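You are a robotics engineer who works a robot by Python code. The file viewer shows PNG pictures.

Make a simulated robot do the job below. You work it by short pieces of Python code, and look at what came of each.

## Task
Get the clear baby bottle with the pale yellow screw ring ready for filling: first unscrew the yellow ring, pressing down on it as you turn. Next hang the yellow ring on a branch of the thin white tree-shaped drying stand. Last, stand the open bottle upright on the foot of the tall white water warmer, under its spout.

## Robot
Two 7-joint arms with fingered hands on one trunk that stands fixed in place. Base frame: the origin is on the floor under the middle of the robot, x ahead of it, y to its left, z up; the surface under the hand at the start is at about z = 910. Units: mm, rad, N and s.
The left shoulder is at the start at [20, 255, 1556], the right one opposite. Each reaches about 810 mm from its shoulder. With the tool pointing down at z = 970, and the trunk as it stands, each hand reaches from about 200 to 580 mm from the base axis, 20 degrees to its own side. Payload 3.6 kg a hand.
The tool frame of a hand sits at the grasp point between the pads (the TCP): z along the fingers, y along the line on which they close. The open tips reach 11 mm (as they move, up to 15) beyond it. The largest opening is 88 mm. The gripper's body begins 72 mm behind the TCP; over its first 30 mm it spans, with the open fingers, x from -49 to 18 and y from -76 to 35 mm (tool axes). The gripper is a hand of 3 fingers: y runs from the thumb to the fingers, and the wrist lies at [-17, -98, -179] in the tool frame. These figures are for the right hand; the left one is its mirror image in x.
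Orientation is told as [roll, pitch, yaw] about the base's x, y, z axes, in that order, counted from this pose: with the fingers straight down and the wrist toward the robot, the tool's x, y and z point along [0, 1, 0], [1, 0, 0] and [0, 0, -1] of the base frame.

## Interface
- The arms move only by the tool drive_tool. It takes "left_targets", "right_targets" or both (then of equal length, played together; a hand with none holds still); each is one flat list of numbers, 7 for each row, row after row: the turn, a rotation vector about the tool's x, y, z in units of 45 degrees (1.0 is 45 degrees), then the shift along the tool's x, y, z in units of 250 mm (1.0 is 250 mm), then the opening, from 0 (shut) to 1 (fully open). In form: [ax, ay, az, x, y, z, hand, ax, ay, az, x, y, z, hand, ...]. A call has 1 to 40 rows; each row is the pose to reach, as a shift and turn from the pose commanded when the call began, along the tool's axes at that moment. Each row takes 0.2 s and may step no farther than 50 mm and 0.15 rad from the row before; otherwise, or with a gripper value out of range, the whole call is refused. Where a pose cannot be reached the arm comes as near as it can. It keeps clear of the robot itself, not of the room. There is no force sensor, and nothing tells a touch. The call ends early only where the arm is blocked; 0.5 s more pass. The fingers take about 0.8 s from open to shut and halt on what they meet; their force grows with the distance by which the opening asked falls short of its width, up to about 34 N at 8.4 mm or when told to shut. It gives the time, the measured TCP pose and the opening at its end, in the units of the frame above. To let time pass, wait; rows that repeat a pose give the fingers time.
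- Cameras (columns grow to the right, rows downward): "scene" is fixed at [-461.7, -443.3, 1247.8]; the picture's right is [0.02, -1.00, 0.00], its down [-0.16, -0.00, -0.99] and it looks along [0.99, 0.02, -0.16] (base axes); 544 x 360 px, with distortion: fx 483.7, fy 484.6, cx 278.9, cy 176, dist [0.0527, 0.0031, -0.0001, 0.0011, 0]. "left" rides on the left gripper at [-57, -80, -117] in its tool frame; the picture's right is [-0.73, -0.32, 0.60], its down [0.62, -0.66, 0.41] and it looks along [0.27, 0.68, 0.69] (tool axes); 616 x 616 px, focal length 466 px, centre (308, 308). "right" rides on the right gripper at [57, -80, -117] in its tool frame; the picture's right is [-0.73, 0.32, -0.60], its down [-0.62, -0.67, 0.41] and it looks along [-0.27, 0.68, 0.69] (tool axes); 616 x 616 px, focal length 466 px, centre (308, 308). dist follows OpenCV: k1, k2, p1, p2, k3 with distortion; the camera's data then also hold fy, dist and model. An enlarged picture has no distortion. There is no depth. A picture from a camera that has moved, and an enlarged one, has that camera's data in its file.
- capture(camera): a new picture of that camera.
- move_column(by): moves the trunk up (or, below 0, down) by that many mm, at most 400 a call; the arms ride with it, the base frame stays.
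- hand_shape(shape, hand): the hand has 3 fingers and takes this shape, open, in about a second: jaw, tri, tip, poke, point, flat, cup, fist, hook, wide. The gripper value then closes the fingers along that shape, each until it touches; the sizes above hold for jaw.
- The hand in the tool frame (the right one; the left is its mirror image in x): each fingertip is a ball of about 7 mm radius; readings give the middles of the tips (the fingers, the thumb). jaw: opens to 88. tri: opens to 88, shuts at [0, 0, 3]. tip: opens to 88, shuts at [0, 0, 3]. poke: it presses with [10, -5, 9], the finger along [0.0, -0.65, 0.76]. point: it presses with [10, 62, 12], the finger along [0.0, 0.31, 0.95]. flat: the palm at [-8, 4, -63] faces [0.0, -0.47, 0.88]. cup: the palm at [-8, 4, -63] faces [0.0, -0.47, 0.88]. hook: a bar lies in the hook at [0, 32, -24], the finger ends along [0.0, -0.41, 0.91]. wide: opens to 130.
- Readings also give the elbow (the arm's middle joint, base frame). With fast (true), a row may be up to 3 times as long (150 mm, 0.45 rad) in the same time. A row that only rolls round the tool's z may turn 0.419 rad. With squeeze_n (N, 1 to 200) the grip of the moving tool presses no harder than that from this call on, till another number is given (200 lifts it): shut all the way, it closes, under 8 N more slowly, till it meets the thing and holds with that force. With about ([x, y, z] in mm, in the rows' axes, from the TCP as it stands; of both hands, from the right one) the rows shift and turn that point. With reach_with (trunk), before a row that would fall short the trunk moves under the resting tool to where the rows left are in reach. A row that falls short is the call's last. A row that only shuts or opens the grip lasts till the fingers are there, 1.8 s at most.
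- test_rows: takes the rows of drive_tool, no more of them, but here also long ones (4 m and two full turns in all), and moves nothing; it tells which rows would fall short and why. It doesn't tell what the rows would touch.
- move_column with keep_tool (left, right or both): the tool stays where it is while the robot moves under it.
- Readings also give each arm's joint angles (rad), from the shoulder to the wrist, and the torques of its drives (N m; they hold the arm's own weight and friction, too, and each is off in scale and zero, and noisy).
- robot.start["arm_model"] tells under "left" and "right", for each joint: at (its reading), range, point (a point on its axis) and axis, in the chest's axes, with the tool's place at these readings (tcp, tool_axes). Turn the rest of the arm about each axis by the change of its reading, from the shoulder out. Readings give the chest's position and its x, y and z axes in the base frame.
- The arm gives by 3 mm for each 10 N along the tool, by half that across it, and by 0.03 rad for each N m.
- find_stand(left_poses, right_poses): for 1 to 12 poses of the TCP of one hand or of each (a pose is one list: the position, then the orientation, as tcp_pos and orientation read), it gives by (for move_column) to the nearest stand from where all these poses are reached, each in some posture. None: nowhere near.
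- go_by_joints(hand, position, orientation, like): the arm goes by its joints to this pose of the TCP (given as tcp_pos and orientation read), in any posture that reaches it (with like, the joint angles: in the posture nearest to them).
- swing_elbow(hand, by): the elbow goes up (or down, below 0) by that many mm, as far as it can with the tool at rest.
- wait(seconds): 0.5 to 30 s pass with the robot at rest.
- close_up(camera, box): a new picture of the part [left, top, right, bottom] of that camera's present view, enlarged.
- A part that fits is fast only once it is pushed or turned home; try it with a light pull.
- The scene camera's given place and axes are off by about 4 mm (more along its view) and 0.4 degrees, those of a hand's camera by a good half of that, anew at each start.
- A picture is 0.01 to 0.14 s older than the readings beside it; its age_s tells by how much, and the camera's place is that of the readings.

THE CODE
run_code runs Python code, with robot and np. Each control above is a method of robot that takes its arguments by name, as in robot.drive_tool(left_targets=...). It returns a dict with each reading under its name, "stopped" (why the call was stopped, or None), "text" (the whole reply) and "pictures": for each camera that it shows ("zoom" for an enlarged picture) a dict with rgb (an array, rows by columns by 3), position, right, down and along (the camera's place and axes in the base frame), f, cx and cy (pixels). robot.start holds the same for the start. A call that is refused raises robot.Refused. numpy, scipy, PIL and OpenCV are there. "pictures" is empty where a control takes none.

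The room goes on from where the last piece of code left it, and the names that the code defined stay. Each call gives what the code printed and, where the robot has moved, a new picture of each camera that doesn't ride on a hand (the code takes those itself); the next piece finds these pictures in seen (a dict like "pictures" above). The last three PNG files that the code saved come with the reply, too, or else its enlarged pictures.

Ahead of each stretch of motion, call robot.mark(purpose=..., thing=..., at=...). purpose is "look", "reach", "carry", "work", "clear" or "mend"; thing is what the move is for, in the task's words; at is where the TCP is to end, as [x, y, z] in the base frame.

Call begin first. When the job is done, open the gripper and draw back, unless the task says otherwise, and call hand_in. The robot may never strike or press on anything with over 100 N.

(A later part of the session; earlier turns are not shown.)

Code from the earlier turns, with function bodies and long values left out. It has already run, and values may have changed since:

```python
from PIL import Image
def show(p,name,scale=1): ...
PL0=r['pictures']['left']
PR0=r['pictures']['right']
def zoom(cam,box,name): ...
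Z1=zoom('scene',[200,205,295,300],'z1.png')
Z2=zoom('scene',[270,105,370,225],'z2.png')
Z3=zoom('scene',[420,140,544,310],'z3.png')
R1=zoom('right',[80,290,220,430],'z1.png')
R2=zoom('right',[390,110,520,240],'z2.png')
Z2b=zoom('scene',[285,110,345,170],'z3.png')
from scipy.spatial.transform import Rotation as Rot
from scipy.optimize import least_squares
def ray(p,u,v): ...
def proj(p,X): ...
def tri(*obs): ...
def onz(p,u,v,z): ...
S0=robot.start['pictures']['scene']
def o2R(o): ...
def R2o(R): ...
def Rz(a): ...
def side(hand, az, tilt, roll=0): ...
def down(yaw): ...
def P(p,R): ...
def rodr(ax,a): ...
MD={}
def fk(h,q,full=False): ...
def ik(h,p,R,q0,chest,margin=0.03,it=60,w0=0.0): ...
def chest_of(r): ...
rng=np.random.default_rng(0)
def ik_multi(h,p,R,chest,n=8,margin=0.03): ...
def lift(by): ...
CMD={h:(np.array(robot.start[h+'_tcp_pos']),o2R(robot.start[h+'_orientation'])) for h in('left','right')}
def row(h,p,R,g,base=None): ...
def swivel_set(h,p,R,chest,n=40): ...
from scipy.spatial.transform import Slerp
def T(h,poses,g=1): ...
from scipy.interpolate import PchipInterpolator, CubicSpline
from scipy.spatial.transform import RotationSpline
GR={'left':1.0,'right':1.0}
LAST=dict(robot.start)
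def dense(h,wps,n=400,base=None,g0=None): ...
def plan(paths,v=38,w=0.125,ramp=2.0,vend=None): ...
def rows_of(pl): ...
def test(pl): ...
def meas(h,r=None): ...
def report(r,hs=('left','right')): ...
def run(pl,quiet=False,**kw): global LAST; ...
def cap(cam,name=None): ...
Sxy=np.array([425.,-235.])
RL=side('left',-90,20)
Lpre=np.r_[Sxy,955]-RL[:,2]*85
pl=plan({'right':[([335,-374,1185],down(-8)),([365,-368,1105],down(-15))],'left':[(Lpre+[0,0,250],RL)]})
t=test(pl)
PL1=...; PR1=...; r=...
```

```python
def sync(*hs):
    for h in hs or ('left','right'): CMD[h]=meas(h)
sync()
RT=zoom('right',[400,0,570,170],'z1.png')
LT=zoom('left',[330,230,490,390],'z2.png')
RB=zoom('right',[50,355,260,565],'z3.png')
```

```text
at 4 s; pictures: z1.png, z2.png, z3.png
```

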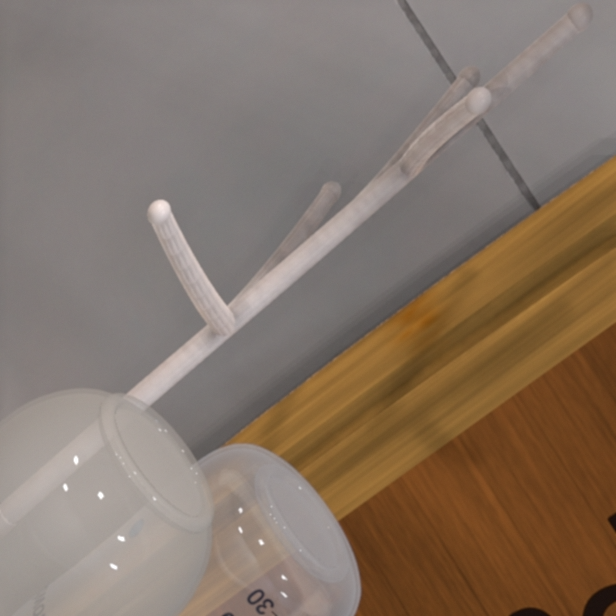

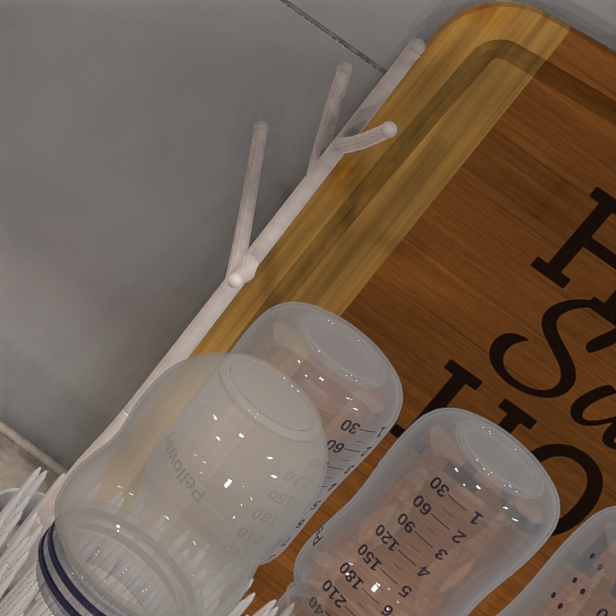

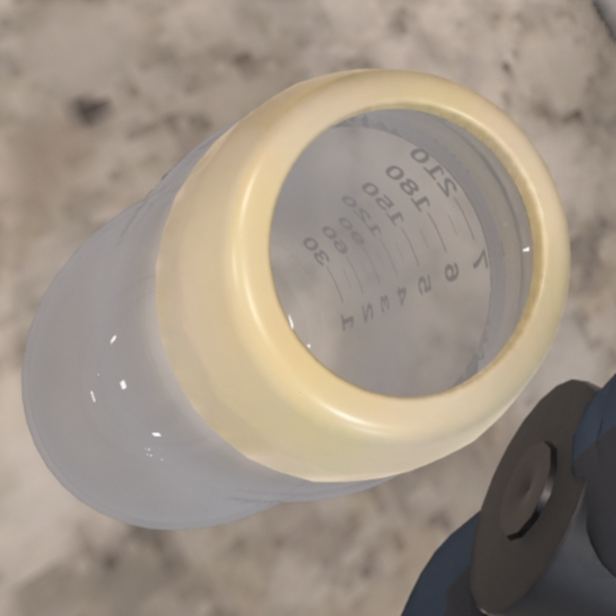

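```python
def tag(p,cam):
    p['cam']=cam;return p
for p in(S0,Z1,Z2,Z3,Z2b):tag(p,'scene')
for p in(PR0,R1,R2,PR1,RT,RB):tag(p,'right')
for p in(PL0,PL1,LT):tag(p,'left')
CAL={c:np.zeros(6) for c in('scene','right','left')}
def corr(p,cal=None):
    c=(cal or CAL)[p['cam']];Rc=np.c_[p['right'],p['down'],p['along']]
    q={k:v for k,v in p.items()};R2_=Rc@Rot.from_rotvec(c[3:]).as_matrix()
    q['position']=np.array(p['position'])+Rc@c[:3];q['right'],q['down'],q['along']=R2_.T
    return q
OBS={'top':[(Z2b,294,47),(R2,503,136),(RT,579,15),(LT,417,47)],
'uf':[(Z2b,265,103),(R2,392,193),(RT,479,99),(LT,389,129)],
'ub':[(Z2b,303,106),(R2,432,172),(RT,468,77),(LT,344,69)],
'tip':[(Z2b,152,241),(R2,86,250),(RT,160,211),(LT,235,280)],
'lb':[(Z2b,319,202),(RT,331,191),(LT,261,128)],
'root':[(Z2b,287,279),(RT,226,327),(LT,248,266)],
'cap':[(S0,503/2.5,302/2.5),(PL0,321,15),(PL1,157,80)],
'upb':[(Z2,254,182),(RT,156,462),(LT,268,395)]}
CIRC=[(RB,u,v) for u,v in[(400,107),(271,245),(420,397),(533,250),(310,150),(300,340),(480,140),(500,350)]]+[(R1,u,v) for u,v in[(390,110),(298,210),(420,335),(526,240),(325,140),(325,283),(480,140),(495,305)]]+[(Z1,219,62),(Z1,314,61),(Z1,266,53),(Z1,266,72)]
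def BA(OBS,CIRC,extra=None):
    names=list(OBS);X0=np.concatenate([tri(*OBS[n])[0] for n in names])
    def unpack(x): return {c:np.r_[x[6*i:6*i+3],x[6*i+3:6*i+6]/1000] for i,c in enumerate(('scene','right','left'))}
    def res(x):
        cal=unpack(x);e=[x[:3]/[4,4,6],x[3:6]/7,x[6:9]/2,x[9:12]/4,x[12:15]/2,x[15:18]/4]
        for i,n in enumerate(names):
            X=x[22+3*i:25+3*i]
            for p,u,v in OBS[n]:
                q=corr(p,cal);d=np.linalg.norm(X-q['position'])
                sig=max(p['f']*0.8/d,1.0)*(2 if n in('root','upb','cap') else 1)
                e.append((proj(q,X)[0]-[u,v])/sig)
        c=x[18:21];th=np.linspace(0,2*np.pi,360)
        C=c+x[21]*np.c_[np.cos(th),np.sin(th),0*th]
        for p,u,v in CIRC:
            q=corr(p,cal);uv=proj(q,C);k=np.argmin(np.linalg.norm(uv-[u,v],axis=1))
            t=uv[(k+1)%359]-uv[(k-1)%359];t/=np.linalg.norm(t);dd=np.array([u,v])-uv[k]
            e.append([(t[0]*dd[1]-t[1]*dd[0])/max(p['f']*0.6/np.linalg.norm(c-q['position']),1)])
        if extra: e.append(extra(cal))
        return np.concatenate(e)
    s=least_squares(res,np.r_[np.zeros(18),365,-368,1031,22,X0])
    cov=np.linalg.inv(s.jac.T@s.jac);sd=np.sqrt(np.diag(cov))
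    print('cost',s.cost,len(s.fun));print('cal',s.x[:18].reshape(3,6));print('ring',s.x[18:22],sd[18:22])
    PT={n:s.x[22+3*i:25+3*i] for i,n in enumerate(names)}
    for i,n in enumerate(names):print(n,PT[n],sd[22+3*i:25+3*i])
    return unpack(s.x),PT,s.x[18:22]
CAL,PT,RING=BA(OBS,CIRC)
S1=tag(seen['scene'],'scene')
ZF=tag(zoom('scene',[215,140,285,200],'z1.png'),'scene')
p,R=meas('right');print(proj(corr(ZF),[p+R@np.array(f) for f in LAST['right_fingertips']]),proj(ZF,[p+R@np.array(f) for f in LAST['right_fingertips']]))
print(proj(corr(PR1),[p+R@np.array(f) for f in LAST['right_fingertips']]),proj(PR1,[p+R@np.array(f) for f in LAST['right_fingertips']]))
```

```text
cost 14.341311116600387 94
cal [[-2.27  0.58  6.53 -6.26 -6.59  5.76]
 [ 0.84 -1.02  1.6   3.46 -1.77 -0.24]
 [-0.09 -0.98 -0.78  3.34 -0.33  0.36]]
ring [ 369.27 -364.52 1025.51   21.33] [1.43 1.46 1.89 0.18]
top [ 750.64 -513.85 1186.04] [2.54 1.95 1.74]
uf [ 726.61 -500.85 1165.35] [2.43 1.89 1.75]
ub [ 776.02 -518.78 1159.91] [2.69 2.02 1.81]
tip [ 697.19 -454.73 1112.67] [2.33 1.78 1.86]
lb [ 800.19 -527.95 1117.13] [2.96 2.17 1.92]
root [ 747.33 -511.24 1089.99] [3.46 2.39 2.16]
cap [ 983.66 -180.5  1167.11] [13.84  2.23  4.81]
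upb [ 694.01 -499.9  1073.98] [3.13 2.28 2.18]
[[275.32 193.2 ]
 [337.06 197.06]
 [183.01 248.11]] [[250.23 212.22]
 [311.49 216.42]
 [157.49 266.43]]
[[320.78 287.84]
 [356.2  321.04]
 [227.1  577.05]] [[321.98 283.82]
 [357.04 316.8 ]
 [230.98 567.22]]
at 4 s; pictures: z1.png
```

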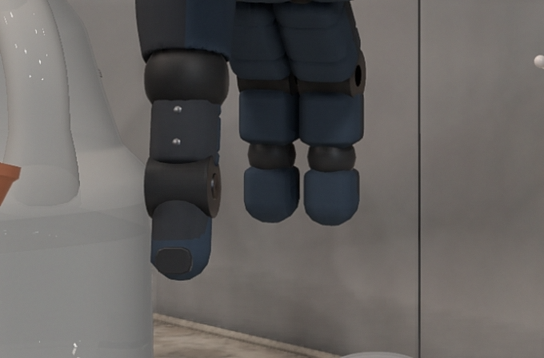

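```python
p,R=meas('right');FT1=np.array([p+R@np.array(f) for f in LAST['right_fingertips']])
def extra(cal): return ((proj(corr(ZF,cal),FT1)-[[271.5,198],[332,201],[181,253]])/3).ravel()
CAL,PT,RING=BA(OBS,CIRC,extra)
def rz(p,u,v,c):
    o,d=ray(corr(p),u,v);t=((c[:2]-o[:2])@d[:2])/(d[:2]@d[:2]);X=o+t*d
    return np.linalg.norm(X[:2]-c[:2]),X[2]
for u,v in[(207,68),(327,66),(201,90),(334,88),(201,113),(335,111),(199,140),(337,140),(203,185),(333,190),(202,265),(339,262),(208,292),(333,292)]:
    print(u,v,np.round(rz(Z1,u,v,RING),1))
from PIL import ImageDraw
def overlay(p,curves,name,scale=1,col='red'):
    im=Image.fromarray(p['rgb']).resize((int(p['rgb'].shape[1]*scale),int(p['rgb'].shape[0]*scale)),Image.LANCZOS);d=ImageDraw.Draw(im)
    for C in curves:
        uv=(proj(corr(p),C)+0.0)*scale
        if len(uv)==1: d.ellipse([uv[0,0]-3,uv[0,1]-3,uv[0,0]+3,uv[0,1]+3],outline=col)
        else: d.line([tuple(x) for x in uv],fill=col)
    im.save(name)
def circ(c,r,R=np.eye(3)):
    th=np.linspace(0,2*np.pi,73);return np.array(c)+r*np.c_[np.cos(th),np.sin(th),0*th]@R.T
c=RING[:2]
cs=[circ(RING[:3],RING[3]),circ([*c,RING[2]-25],31),circ([*c,910],25),circ([*c,930],31.5)]
overlay(Z1,cs,'z1.png',2);overlay(RB,cs,'z2.png')
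```

```text
cost 15.251467387853232 100
cal [[-1.59 -0.91  6.67 -6.69 -6.3   7.05]
 [ 1.98 -1.34  1.52  2.85 -1.42 -0.09]
 [ 0.29 -1.25 -0.8   3.75  0.68 -0.19]]
ring [ 369.47 -365.29 1026.68   21.31] [1.42 0.7  0.86 0.17]
top [ 751.16 -515.   1186.82] [2.45 1.35 1.05]
uf [ 727.06 -501.96 1166.14] [2.35 1.27 1.04]
ub [ 776.53 -519.93 1160.68] [2.6  1.41 1.09]
tip [ 697.53 -455.76 1113.47] [2.25 1.12 1.09]
lb [ 800.65 -529.12 1117.88] [2.87 1.57 1.18]
root [ 747.66 -512.33 1090.77] [3.41 1.9  1.53]
cap [ 982.26 -181.07 1167.88] [13.53  2.17  4.5 ]
upb [ 694.25 -500.91 1074.79] [3.09 1.81 1.55]
207 68 [  27.4 1024.7]
327 66 [  28.1 1024.1]
201 90 [  30.5 1014.3]
334 88 [  31.2 1013.5]
201 113 [  30.7 1003.3]
335 111 [  31.5 1002.4]
199 140 [ 32.  990.3]
337 140 [ 32.3 988.4]
203 185 [ 30.7 968.4]
333 190 [ 30.1 964. ]
202 265 [ 32.1 929.2]
339 262 [ 32.4 928.4]
208 292 [ 29.7 915.7]
333 292 [ 29.4 913.5]
at 4 s; pictures: z1.png, z2.png
```

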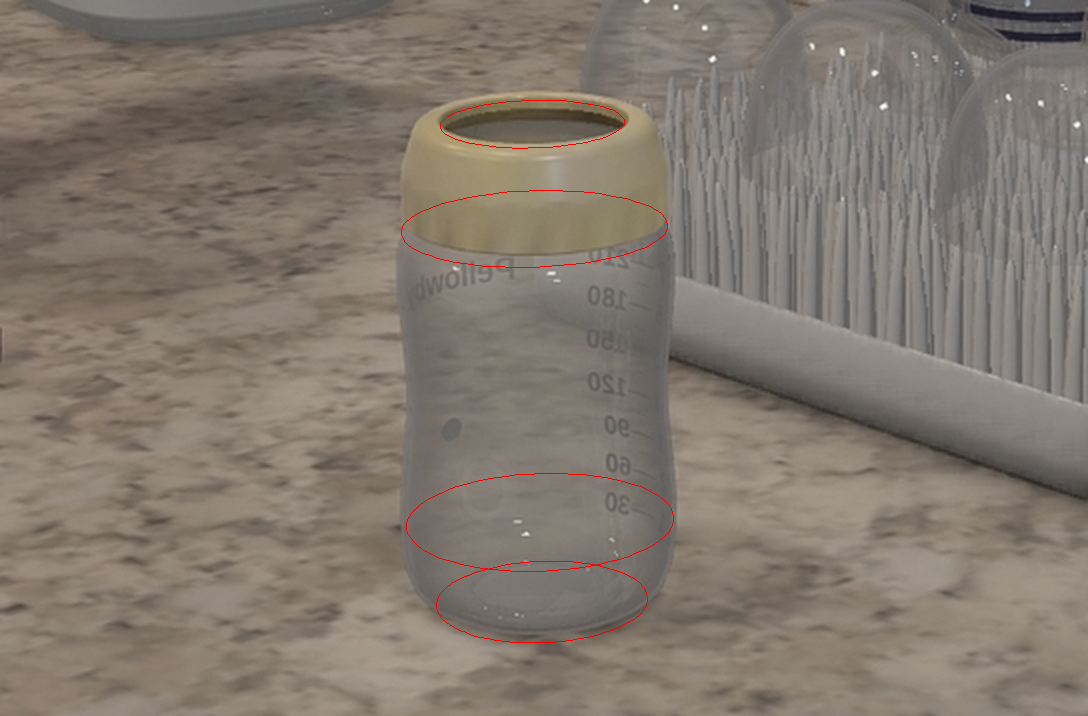

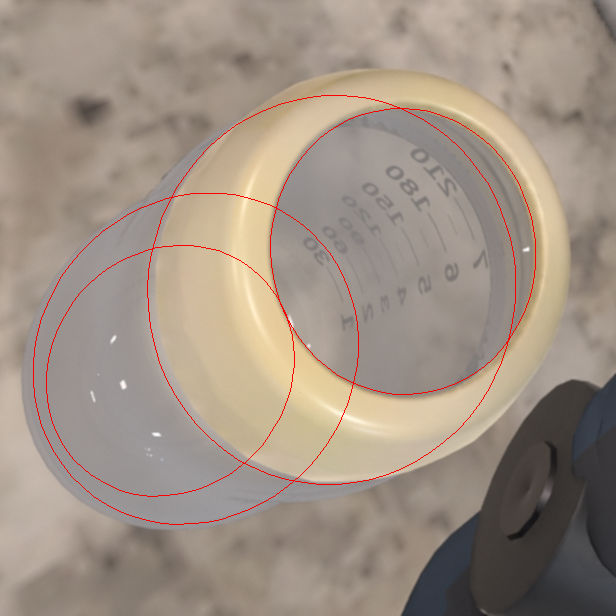

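```python
print('lid',onz(corr(PL1),62,547,913),onz(corr(PL1),136,547,913))
robot.mark(purpose='reach',thing='the baby bottle with the yellow ring',at=[362,-366,1108])
r=robot.move_column(by=-250,keep_tool='right');LAST=r;report(r);print(r['text'][-400:])
sync()
PR2=tag(cap('right','r.png'),'right');PL2=tag(cap('left','l.png'),'left')
```

```text
lid [ 533.91 -145.33  913.  ] [ 527.86 -203.55  913.  ]
t 7.9 stopped None chest [19.4, -0.8, 1305.1]
left [ 424.6 -155.5  987. ] err [  -0.8   -0.3 -249.4] rot [0. 0. 0.] open 87.6 elbow [125.4, 233.9, 1008.0] 
   q [0.284, 0.0, -0.831, 1.6, 0.272, -0.464, 1.264] tau [6.54, -4.25, 0.63, 6.01, 0.12, 0.8, 0.01]
right [ 363.  -367.7 1108.2] err [ 1.3 -1.3  0.3] rot [-0.01 -0.06 -0.  ] open 87.7 elbow [103.1, -435.4, 1061.4] 
   q [0.195, 0.6, 0.248, 2.489, 0.545, -2.021, 0.504] tau [5.77, 7.81, 2.52, 3.05, -0.35, 0.36, 0.0]
ps: [[9.7, 51.4, 2.4], [-10.3, 50.7, 2.7], [-0.1, -51.0, 1.2]]
right_joint angles: [0.195, 0.6, 0.248, 2.489, 0.545, -2.021, 0.504]
right_joint torques: [5.77, 7.81, 2.52, 3.05, -0.35, 0.36, 0.0]
right_elbow: [103.1, -435.4, 1061.4]
trunk travel left (down, up): [-448.0, 310.0]
chest position: [19.4, -0.8, 1305.1]
chest axes: [[0.9991, 0.0001, -0.0431], [0.0, 1.0, 0.001], [0.0431, -0.001, 0.9991]]
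at 8 s; pictures: scene, r.png, l.png
```

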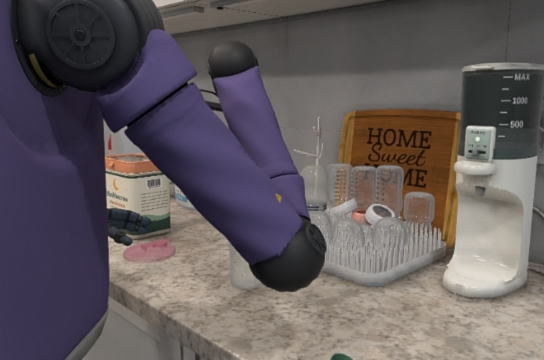

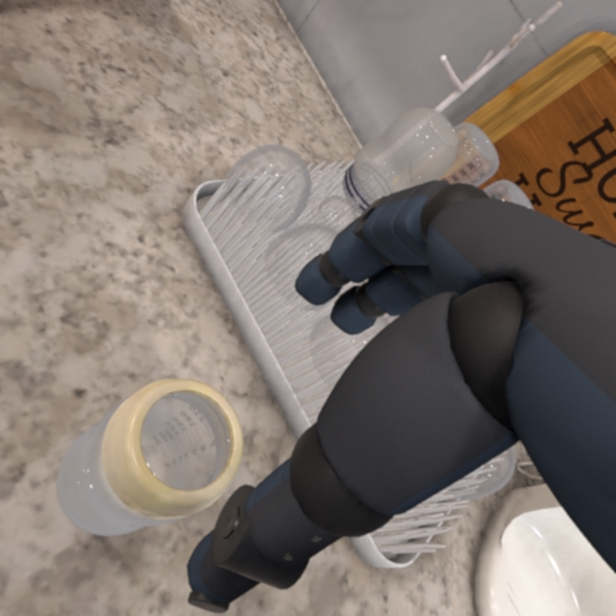

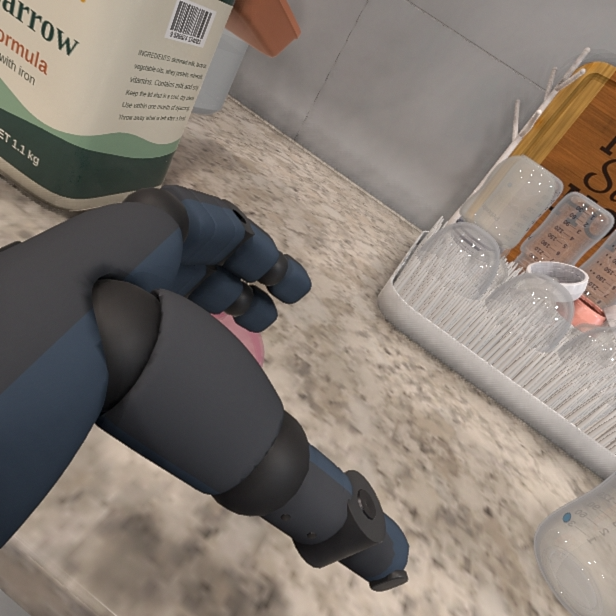

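```python
ZG=1020.5;BP=RING[:2].copy()
for y0 in(-30,-45,-60):
  for y1 in(120,150):
    ps=[([*BP,ZG],down(-15)),([*Sxy,ZG],down(y0))]+[([*Sxy,ZG-6],down(y)) for y in np.linspace(y0,y1,5)[1:]]+[([*Sxy,ZG],down(y)) for y in np.linspace(y1,y0,5)[1:]]
    print(y0,y1,T('right',ps)[:400])
print(T('left',[(np.r_[Sxy,955]+RL[:,2]*5,RL)]))
```

```text
-30 120 every row is in reach
-30 150 every row is in reach
-45 120 every row is in reach
-45 150 every row is in reach
-60 120 every row is in reach
-60 150 every row is in reach
every row is in reach
at 8 s; pictures: scene
```

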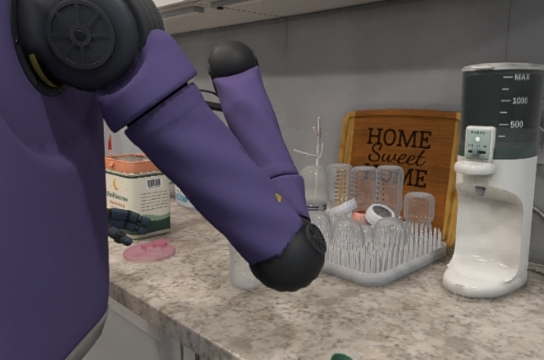

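```python
robot.mark(purpose='reach',thing='the yellow ring on the baby bottle',at=[*map(float,BP),ZG])
pl=plan({'right':[([BP[0]-1,BP[1],1060],down(-15),1.0),([*BP,ZG],down(-15),0.92)]},v=25)
r=run(pl)
PR3=tag(cap('right','r.png'),'right')
overlay(PR3,[circ(RING[:3],RING[3]),circ([*BP,1004],31)],'r.png')
print(r['right_fingertips'])
```

```text
t 9.4 stopped None chest [19.2, -0.9, 1304.7]
right [ 369.2 -366.9 1019.2] err [-0.27 -1.61 -1.3 ] rot [ 0.01 -0.18 -0.24] open 80.8 elbow [30.5, -443.6, 1056.0] 
   q [-0.089, 0.637, 0.152, 2.396, 0.41, -1.632, 0.569] tau [4.52, 8.3, 3.37, 5.29, -0.38, 0.33, 0.03]
[[9.8, 48.9, 3.5], [-10.1, 48.2, 3.0], [0.6, -47.7, 2.6]]
at 9 s; pictures: scene, r.png
```

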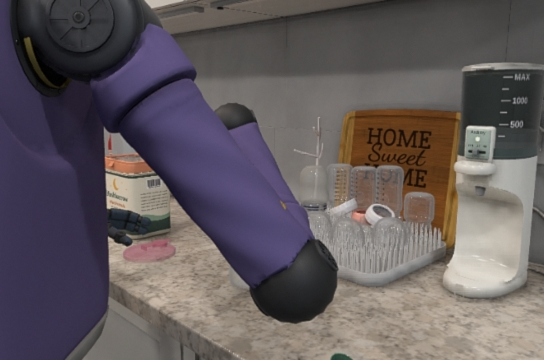

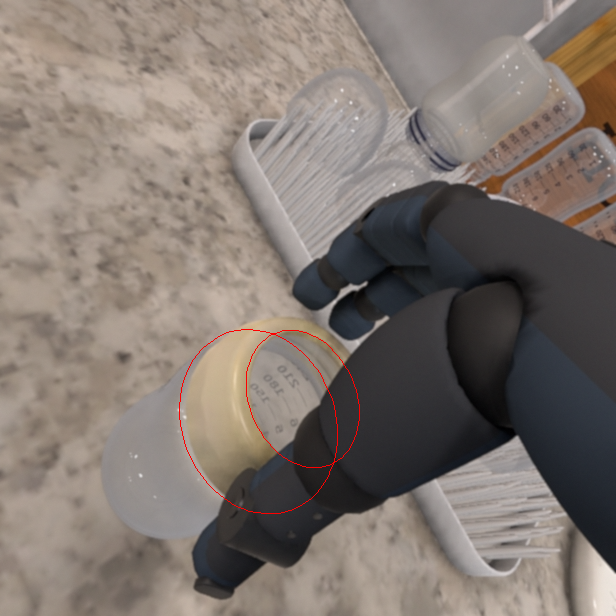

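```python
def hold(h,g,n=1,**kw):
    return run({h:[(CMD[h][0],CMD[h][1],g)]*n},**kw)
r=hold('right',0.0)
print(r['right_fingertips'])
PR4=tag(cap('right'),'right')
overlay(PR4,[circ(RING[:3],RING[3]),circ([*BP,1004],31)],'r.png',1.5)
```

```text
t 11.4 stopped None chest [19.3, -0.9, 1304.7]
right [ 369.2 -366.8 1019.7] err [-0.27 -1.51 -0.8 ] rot [-0.   -0.24 -0.13] open 56.6 elbow [30.5, -443.6, 1056.0] 
   q [-0.089, 0.639, 0.152, 2.396, 0.41, -1.632, 0.569] tau [4.09, 8.46, 3.32, 5.21, -0.19, 0.2, 0.02]
[[10.3, 24.7, 3.9], [-10.1, 25.3, 3.4], [0.2, -48.7, 1.8]]
at 11 s; pictures: scene, r.png
```

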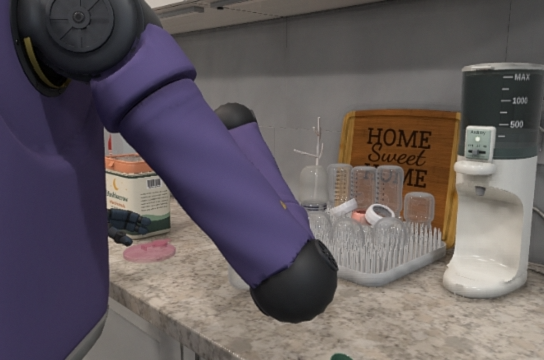

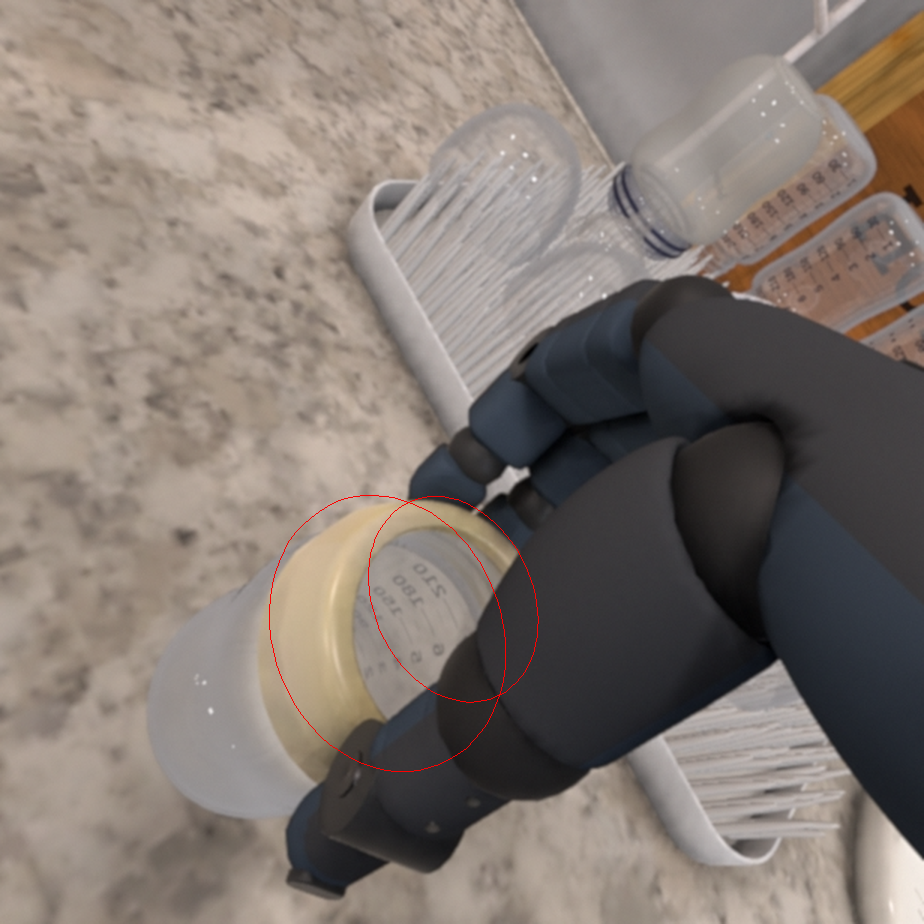

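```python
RB2=tag(zoom('right',[85,310,365,590],'z1.png'),'right')
PL3=tag(cap('left'),'left')
LB=tag(zoom('left',[476,460,616,600],'z2.png'),'left')
im=np.hstack([PL2['rgb'][440:,440:],PL3['rgb'][440:,440:]]);Image.fromarray(im).resize((1056,528),Image.LANCZOS).save('z3.png')
```

```text
at 11 s; pictures: z1.png, z2.png, z3.png
```

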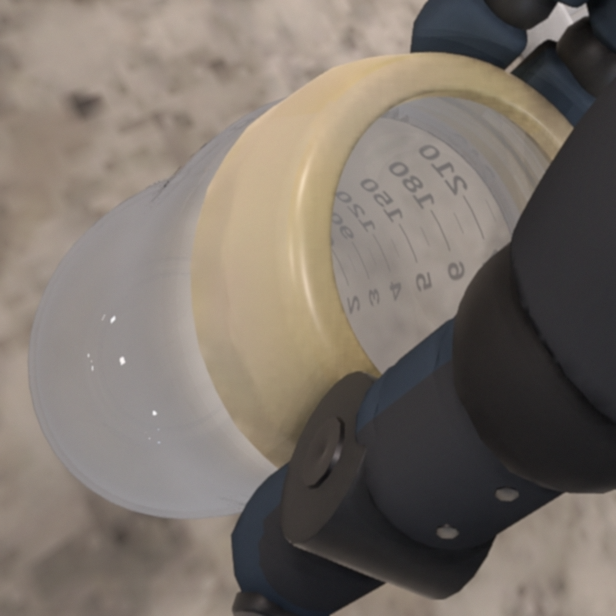

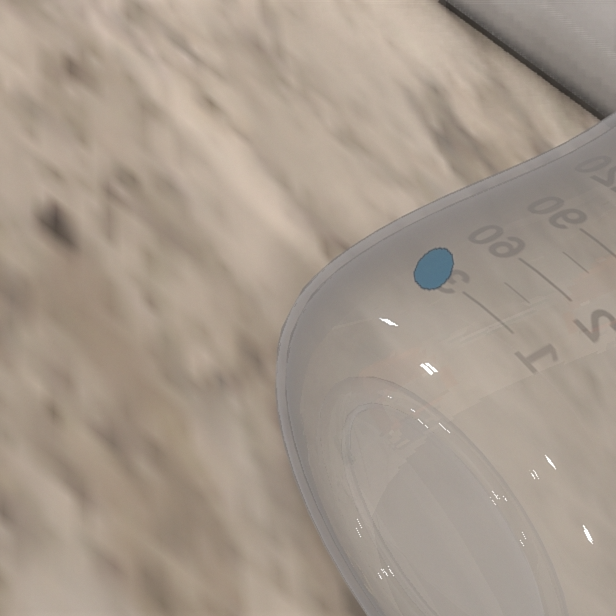

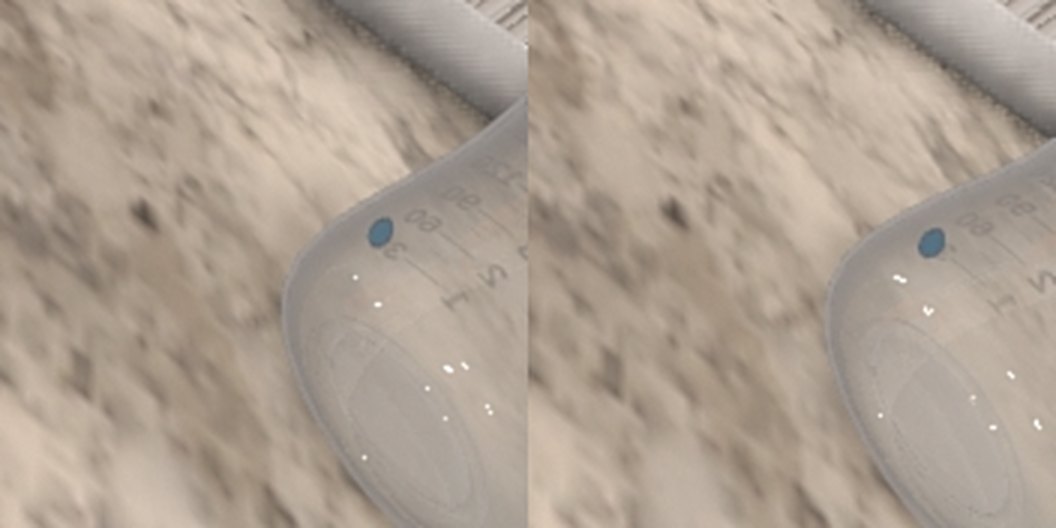

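```python
# bottle frame: origin at the bottom centre, z up the axis
PROF=np.array([[0,24],[2,27],[6,29.8],[12,31.8],[20,32.4],[30,32.2],[42,31.0],[56,30.4],[68,31.2],[79,32.2],[87,32.0],[93,30.5]])
RPROF=np.array([[94,30.7],[104,30.8],[110,29.7],[114.3,27.8],[116.8,25],[117.3,23]])
HOLE=(116.7,21.3);RBOT=(94,30.7)
def fine(Pf,n=30):
    z=np.linspace(Pf[0,0],Pf[-1,0],n);return np.c_[z,PchipInterpolator(Pf[:,0],Pf[:,1])(z)]
def axisR(a,b): return Rot.from_rotvec([a,b,0]).as_matrix()
def edge_d(p,u,v,o,R,kind):
    # signed distance (mm) between the pixel's ray and the edge
    c,d=ray(corr(p),u,v);c=R.T@(c-o);d=R.T@d
    if isinstance(kind,tuple):
        X=c+d*(kind[0]-c[2])/d[2];n=X[:2]/np.linalg.norm(X[:2]);t=np.array([-n[1],n[0],0])
        m=np.cross(d,t);m/=np.linalg.norm(m)
        return (np.linalg.norm(X[:2])-kind[1])*abs(m[:2]@n)
    Pf=kind;s=np.linspace(-120,120,961)+(np.array([0,0,Pf[:,0].mean()])-c)@d;X=c+np.outer(s,d)
    rr=np.linalg.norm(X[:,:2],axis=1);zc=np.clip(X[:,2],Pf[0,0],Pf[-1,0]);dr=rr-np.interp(zc,Pf[:,0],Pf[:,1]);dz=np.abs(X[:,2]-zc)
    return np.min(np.where(dz>0,np.hypot(np.maximum(dr,0),dz),dr))
BODY=fine(PROF,60);RINGS=fine(RPROF,30)
def fitpose(obs,o0,R00=np.eye(3),prior=(10,10,10,0.2,0.2)):
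    def res(x):
        R=R00@axisR(x[3]/100,x[4]/100);o=o0+x[:3]
        return np.r_[[edge_d(p,u,v,o,R,k)/0.4 for p,k,pts in obs for u,v in pts],x[:3]/prior[:3],x[3:]/100/np.array(prior[3:])]
    s=least_squares(res,np.zeros(5),diff_step=None,x_scale=1,jac='3-point');x=s.x
    print('rms mm',round(np.sqrt(np.mean(s.fun[:-5]**2))*0.4,2),'sd',np.sqrt(np.diag(np.linalg.inv(s.jac.T@s.jac))))
    return o0+x[:3],R00@axisR(x[3]/100,x[4]/100)
def bcurves(o,R,ring=True,body=True):
    cs=[]
    if ring: cs+=[circ(o+R[:,2]*z,r,R) for z,r in(HOLE,RBOT)]
    if body: cs+=[circ(o+R[:,2]*z,r,R) for z,r in((0,24),(20,32.4),(56,30.4))]
    return cs
obs=[(RB2,HOLE,[(332,225),(345,310),(355,148),(400,102),(450,91),(510,112),(545,150),(375,365)]),
(RB2,RBOT,[(191,270),(205,360),(240,430),(275,465)]),
(RB2,RINGS,[(420,53),(330,72),(250,125),(510,73)]),
(RB2,BODY,[(29,360),(60,460),(130,510),(200,518),(60,265),(130,200)]),
(LB,BODY,[(278,380),(300,290),(400,217),(520,165),(300,500),(350,600)])]
o,R=fitpose(obs,np.r_[BP,910]);print(o,R[:,2],np.degrees(np.arccos(R[2,2])))
p,Rt=meas('right');print('ring in tool',Rt.T@(o+R[:,2]*105-p),Rt.T@R[:,2])
overlay(RB2,bcurves(o,R),'z1.png');overlay(LB,bcurves(o,R),'z2.png')
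```

```text
rms mm 1.39 sd [0.2  0.3  0.23 0.28 0.28]
[ 371.53 -366.76  910.39] [-0.09  0.02  1.  ] 5.477161009179762
ring in tool [-0.06 -7.78  4.76] [-0.01 -0.09 -1.  ]
at 11 s; pictures: z1.png, z2.png
```

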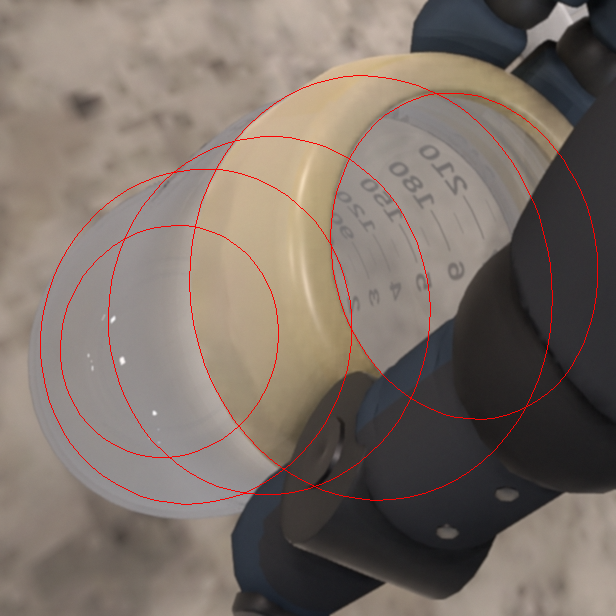

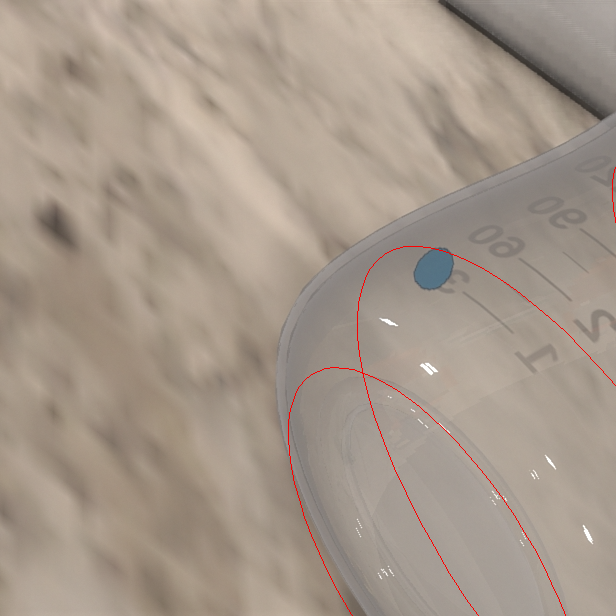

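```python
robot.mark(purpose='mend',thing='the grip on the yellow ring',at=[*map(float,BP),ZG])
r=hold('right',0.575)
print(r['right_fingertips'])
PR5=tag(cap('right'),'right')
overlay(PR5,[circ(RING[:3],RING[3]),circ([*BP,1004],31)],'r.png',1.5)
PL4=tag(cap('left'),'left')
im=np.hstack([PL2['rgb'][440:,440:],PL4['rgb'][440:,440:]]);Image.fromarray(im).resize((1056,528),Image.LANCZOS).save('z3.png')
```

```text
t 12.1 stopped None chest [19.1, -0.8, 1304.7]
right [ 368.9 -367.3 1020.7] err [-0.57 -2.01  0.2 ] rot [ 0.04 -0.07 -0.13] open 56.0 elbow [32.8, -443.8, 1057.4] 
   q [-0.087, 0.639, 0.152, 2.396, 0.412, -1.635, 0.569] tau [4.95, 9.08, 3.14, 4.6, -0.16, 0.19, 0.0]
[[10.2, 24.3, 3.6], [-9.9, 24.4, 3.8], [1.2, -44.5, 2.8]]
at 12 s; pictures: scene, r.png, z3.png
```

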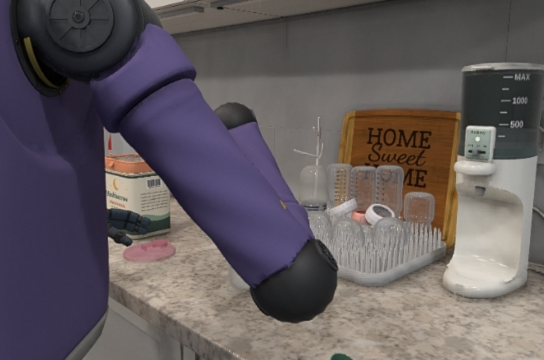

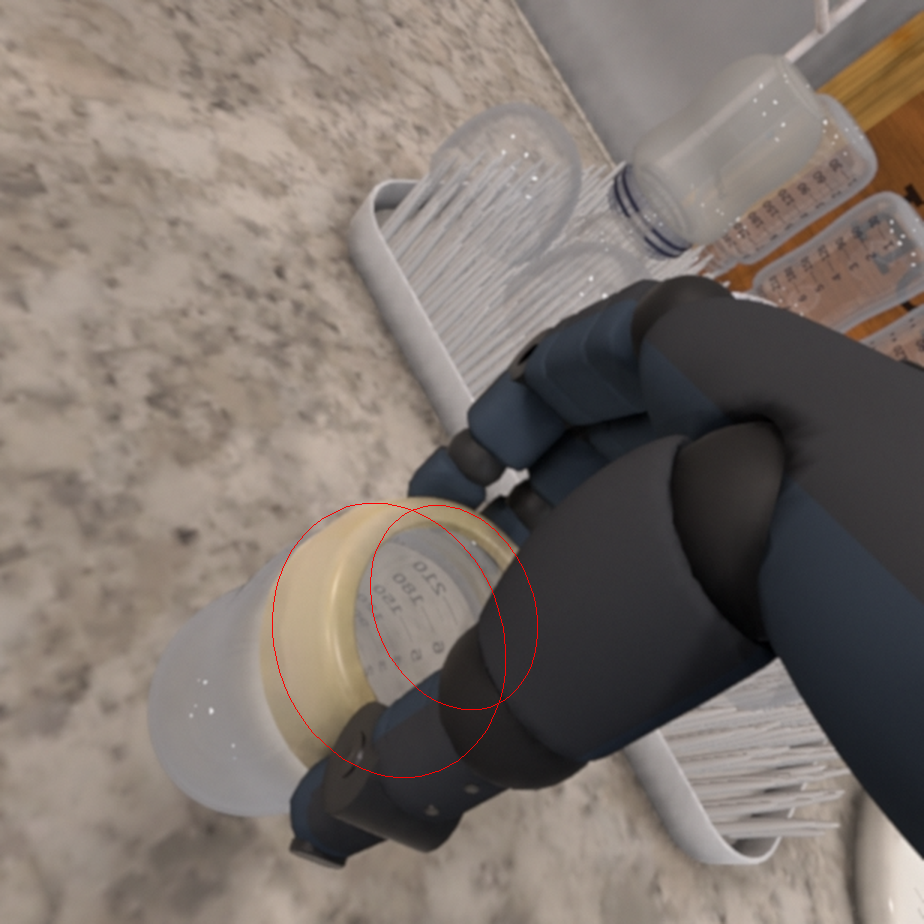

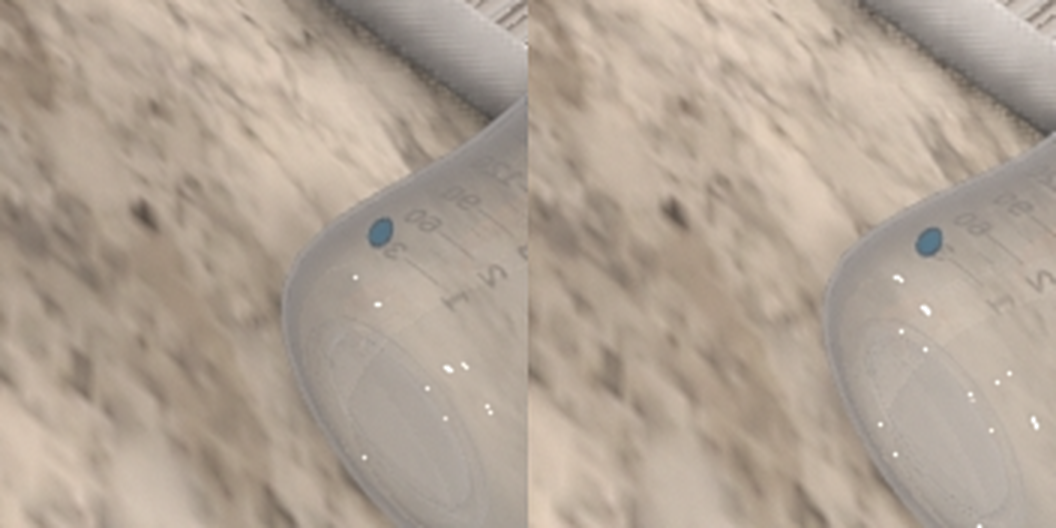

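```python
def Rx(a): return Rot.from_euler('x',a,degrees=True).as_matrix()
def Ry(a): return Rot.from_euler('y',a,degrees=True).as_matrix()
RINGT=np.array([0,-7.3,5.0]);TILT=4.5   # ring middle in tool frame, lean about tool x
def ringpose(c,yaw,tilt=None,rt=None):
    tilt=TILT if tilt is None else tilt;rt=RINGT if rt is None else rt
    R=down(yaw)@Rx(tilt);return np.array(c)-R@rt,R
p_,R_=ringpose([0,0,0],0);print('bottle axis after tilt',R_@np.array([0,-np.sin(np.radians(TILT)),-np.cos(np.radians(TILT))]))
w1=ringpose([366,-355,1031],-17,1.5);w2=ringpose([400,-290,1033],-30,3.5);w3=ringpose([*Sxy,1024],-40)
pl=plan({'right':[w1,w2,w3]},v=30)
t=test(pl);print(len(pl['right']),t)
if t.startswith('every row'):
    robot.mark(purpose='carry',thing='the baby bottle, to the left hand',at=[float(v) for v in w3[0]])
    r=run(pl);print(r['right_fingertips'])
    PR6=tag(cap('right','r.png'),'right');PL5=tag(cap('left','l.png'),'left')
```

```text
bottle axis after tilt [-0.  0.  1.]
7 every row is in reach
t 14.1 stopped None chest [19.9, -0.7, 1304.7]
right [ 430.8 -240.4 1027.5] err [-0.08 -0.47 -0.91] rot [-0.29 -0.17  0.13] open 54.8 elbow [217.0, -436.7, 1127.1] 
   q [0.768, 0.703, -0.901, 2.162, 0.447, -2.014, 1.602] tau [11.24, 2.85, 4.98, 3.41, -0.72, -0.05, -0.01]
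[[10.2, 24.3, 3.6], [-9.9, 24.4, 3.8], [-0.3, -44.3, 2.6]]
at 14 s; pictures: scene, r.png, l.png
```

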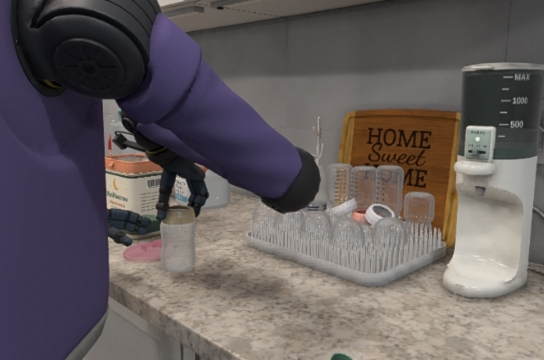

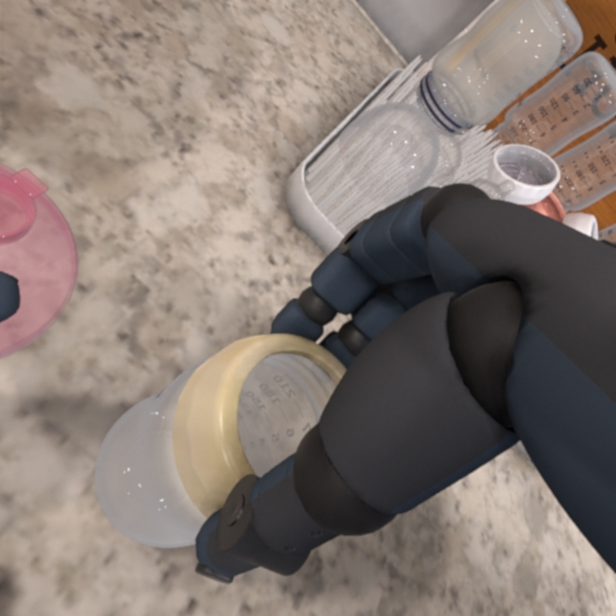

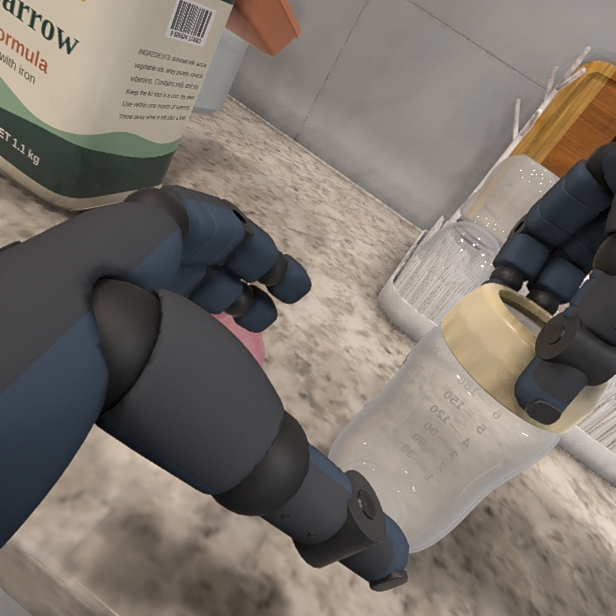

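```python
ZS=tag(zoom('scene',[140,185,220,280],'z1.png'),'scene')
LB2=tag(zoom('left',[316,266,616,566],'z2.png'),'left')
RB3=tag(zoom('right',[85,310,365,590],'z3.png'),'right')
```

```text
at 14 s; pictures: z1.png, z2.png, z3.png
```

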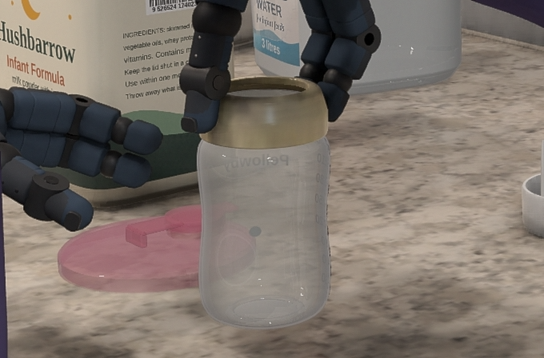

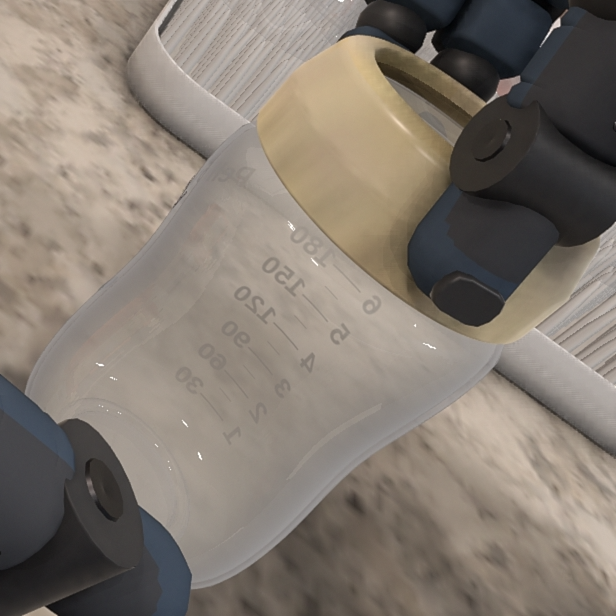

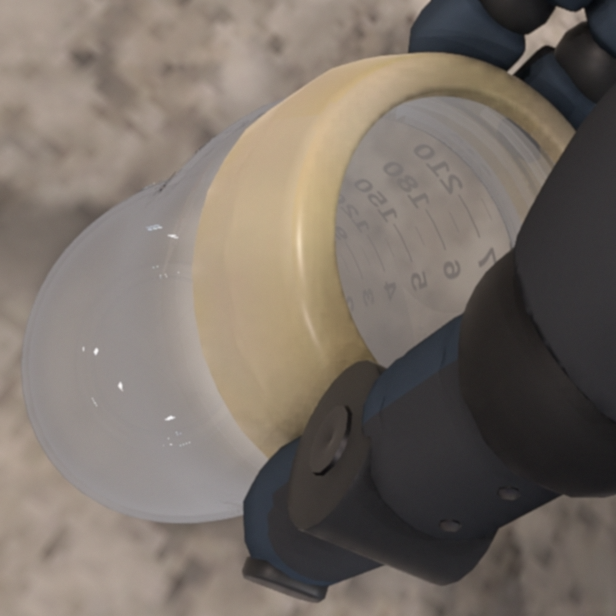

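```python
obs=[(RB3,HOLE,[(335,235),(348,310),(357,150),(402,105),(450,95),(512,118),(547,155),(375,360)]),
(RB3,RBOT,[(194,280),(207,360),(238,425),(265,455)]),
(RB3,BODY,[(22,365),(58,465),(125,513),(200,521),(50,272),(130,198)]),
(LB2,RBOT,[(266,150),(310,218),(380,283),(450,328),(500,343)]),
(LB2,BODY,[(28,385),(60,328),(130,263),(185,195),(230,137),(215,582),(290,527),(360,465),(440,407),(490,368)]),
(ZS,RBOT,[(265,147),(225,144),(310,142)]),
(ZS,BODY,[(196,160),(201,225),(199,280),(331,160),(327,220),(331,280),(265,327)])]
o,R=fitpose(obs,np.r_[Sxy,919]);print(o,R[:,2],np.degrees(np.arccos(R[2,2])))
for p_,k,pts in obs: print(p_['cam'],np.round([edge_d(p_,u,v,o,R,k) for u,v in pts],1))
p,Rt=meas('right');print('ring in tool',Rt.T@(o+R[:,2]*105-p),Rt.T@R[:,2])
overlay(ZS,bcurves(o,R),'z1.png',2);overlay(LB2,bcurves(o,R),'z2.png')
```

```text
rms mm 1.42 sd [0.18 0.18 0.15 0.23 0.25]
[ 426.19 -231.26  921.26] [ 0.   -0.02  1.  ] 1.3068257667984147
right [-0.8 -0.8 -0.5 -0.2 -0.3 -0.7 -1.2 -0.8]
right [-1.8 -1.8 -1.6 -1.6]
right [-2.2 -1.9 -0.8 -0.3 -2.3 -1.9]
left [1.8 2.2 1.8 1.3 0.3]
left [-0.7 -0.7 -1.1 -0.3 -0.3 -0.6 -1.4 -0.7 -1.4 -1.8]
scene [ 0.1 -0.2  0.5]
scene [ 2.5  2.4  2.4 -1.1 -2.  -1.9 -1.5]
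ring in tool [ 2.25 -7.72  1.83] [-0.02 -0.06 -1.  ]
at 14 s; pictures: z1.png, z2.png
```

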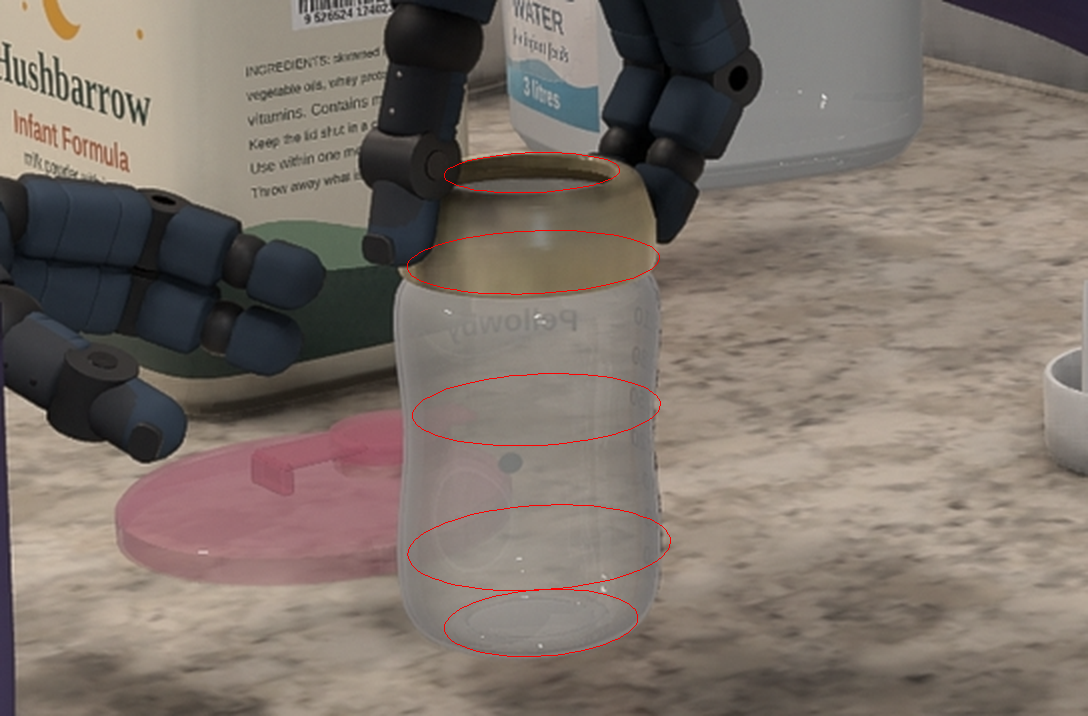

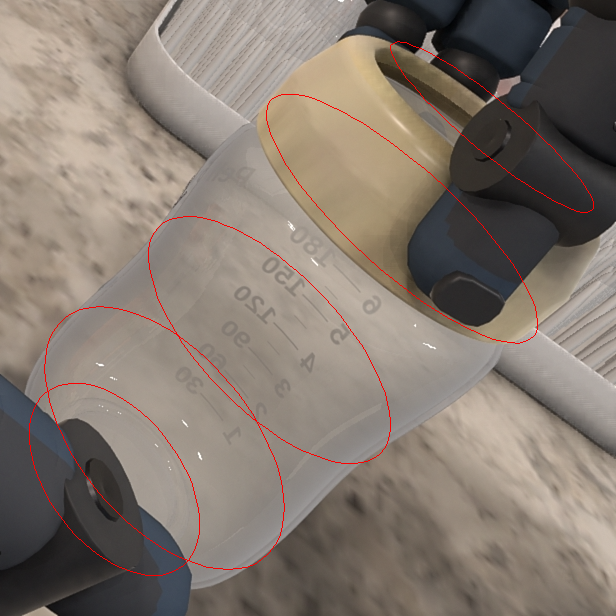

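```python
BC=np.array([426.0,-233.5])
RINGT=np.array([1.0,-7.5,4.5]);TILT=4.0
wR=ringpose([*BC,1015.5],-40)
Lg=np.r_[BC,958]+RL[:,1]*3+RL[:,2]*1
pl=plan({'right':[wR],'left':[(Lg,RL,1.0)]},v=22)
pl['left'].append((Lg,RL,0.76));pl['right'].append(pl['right'][-1])
t=test(pl);print(len(pl['right']),t,wR[0],Lg)
if t.startswith('every row'):
    robot.mark(purpose='reach',thing='the baby bottle, to hold it with the left hand',at=[float(v) for v in Lg])
    r=run(pl);print(r['right_fingertips'],r['left_fingertips'])
    PR7=tag(cap('right','r.png'),'right');PL6=tag(cap('left','l.png'),'left')
    ZS=tag(zoom('scene',[140,185,220,280],'z1.png'),'scene')
```

```text
7 every row is in reach [ 431.33 -239.28 1019.47] [ 429.   -234.44  957.66]
t 18.7 stopped None chest [18.8, -1.0, 1305.7]
right [ 431.7 -239.  1019.4] err [ 0.37  0.28 -0.07] rot [-0.19 -0.5   0.05] open 54.7 elbow [214.3, -436.7, 1124.6] 
   q [0.752, 0.702, -0.916, 2.157, 0.415, -1.997, 1.607] tau [9.35, 3.66, 4.44, 3.91, -0.08, -0.11, 0.0]
left [ 428.3 -233.5  957.4] err [-0.7   0.94 -0.26] rot [ 0.33 -0.11  0.11] open 67.0 elbow [233.7, 207.2, 1061.7] 
   q [0.712, -0.059, -1.426, 1.236, -0.508, -0.414, 2.597] tau [9.4, -4.82, 3.14, 4.88, -0.18, 0.26, 0.03]
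[[10.0, 23.1, 4.4], [-9.9, 22.5, 3.7], [-1.2, -46.6, 2.6]] [[-10.2, 40.8, 2.8], [9.9, 41.0, 3.1], [0.3, -43.9, 2.6]]
at 19 s; pictures: scene, r.png, l.png, z1.png
```

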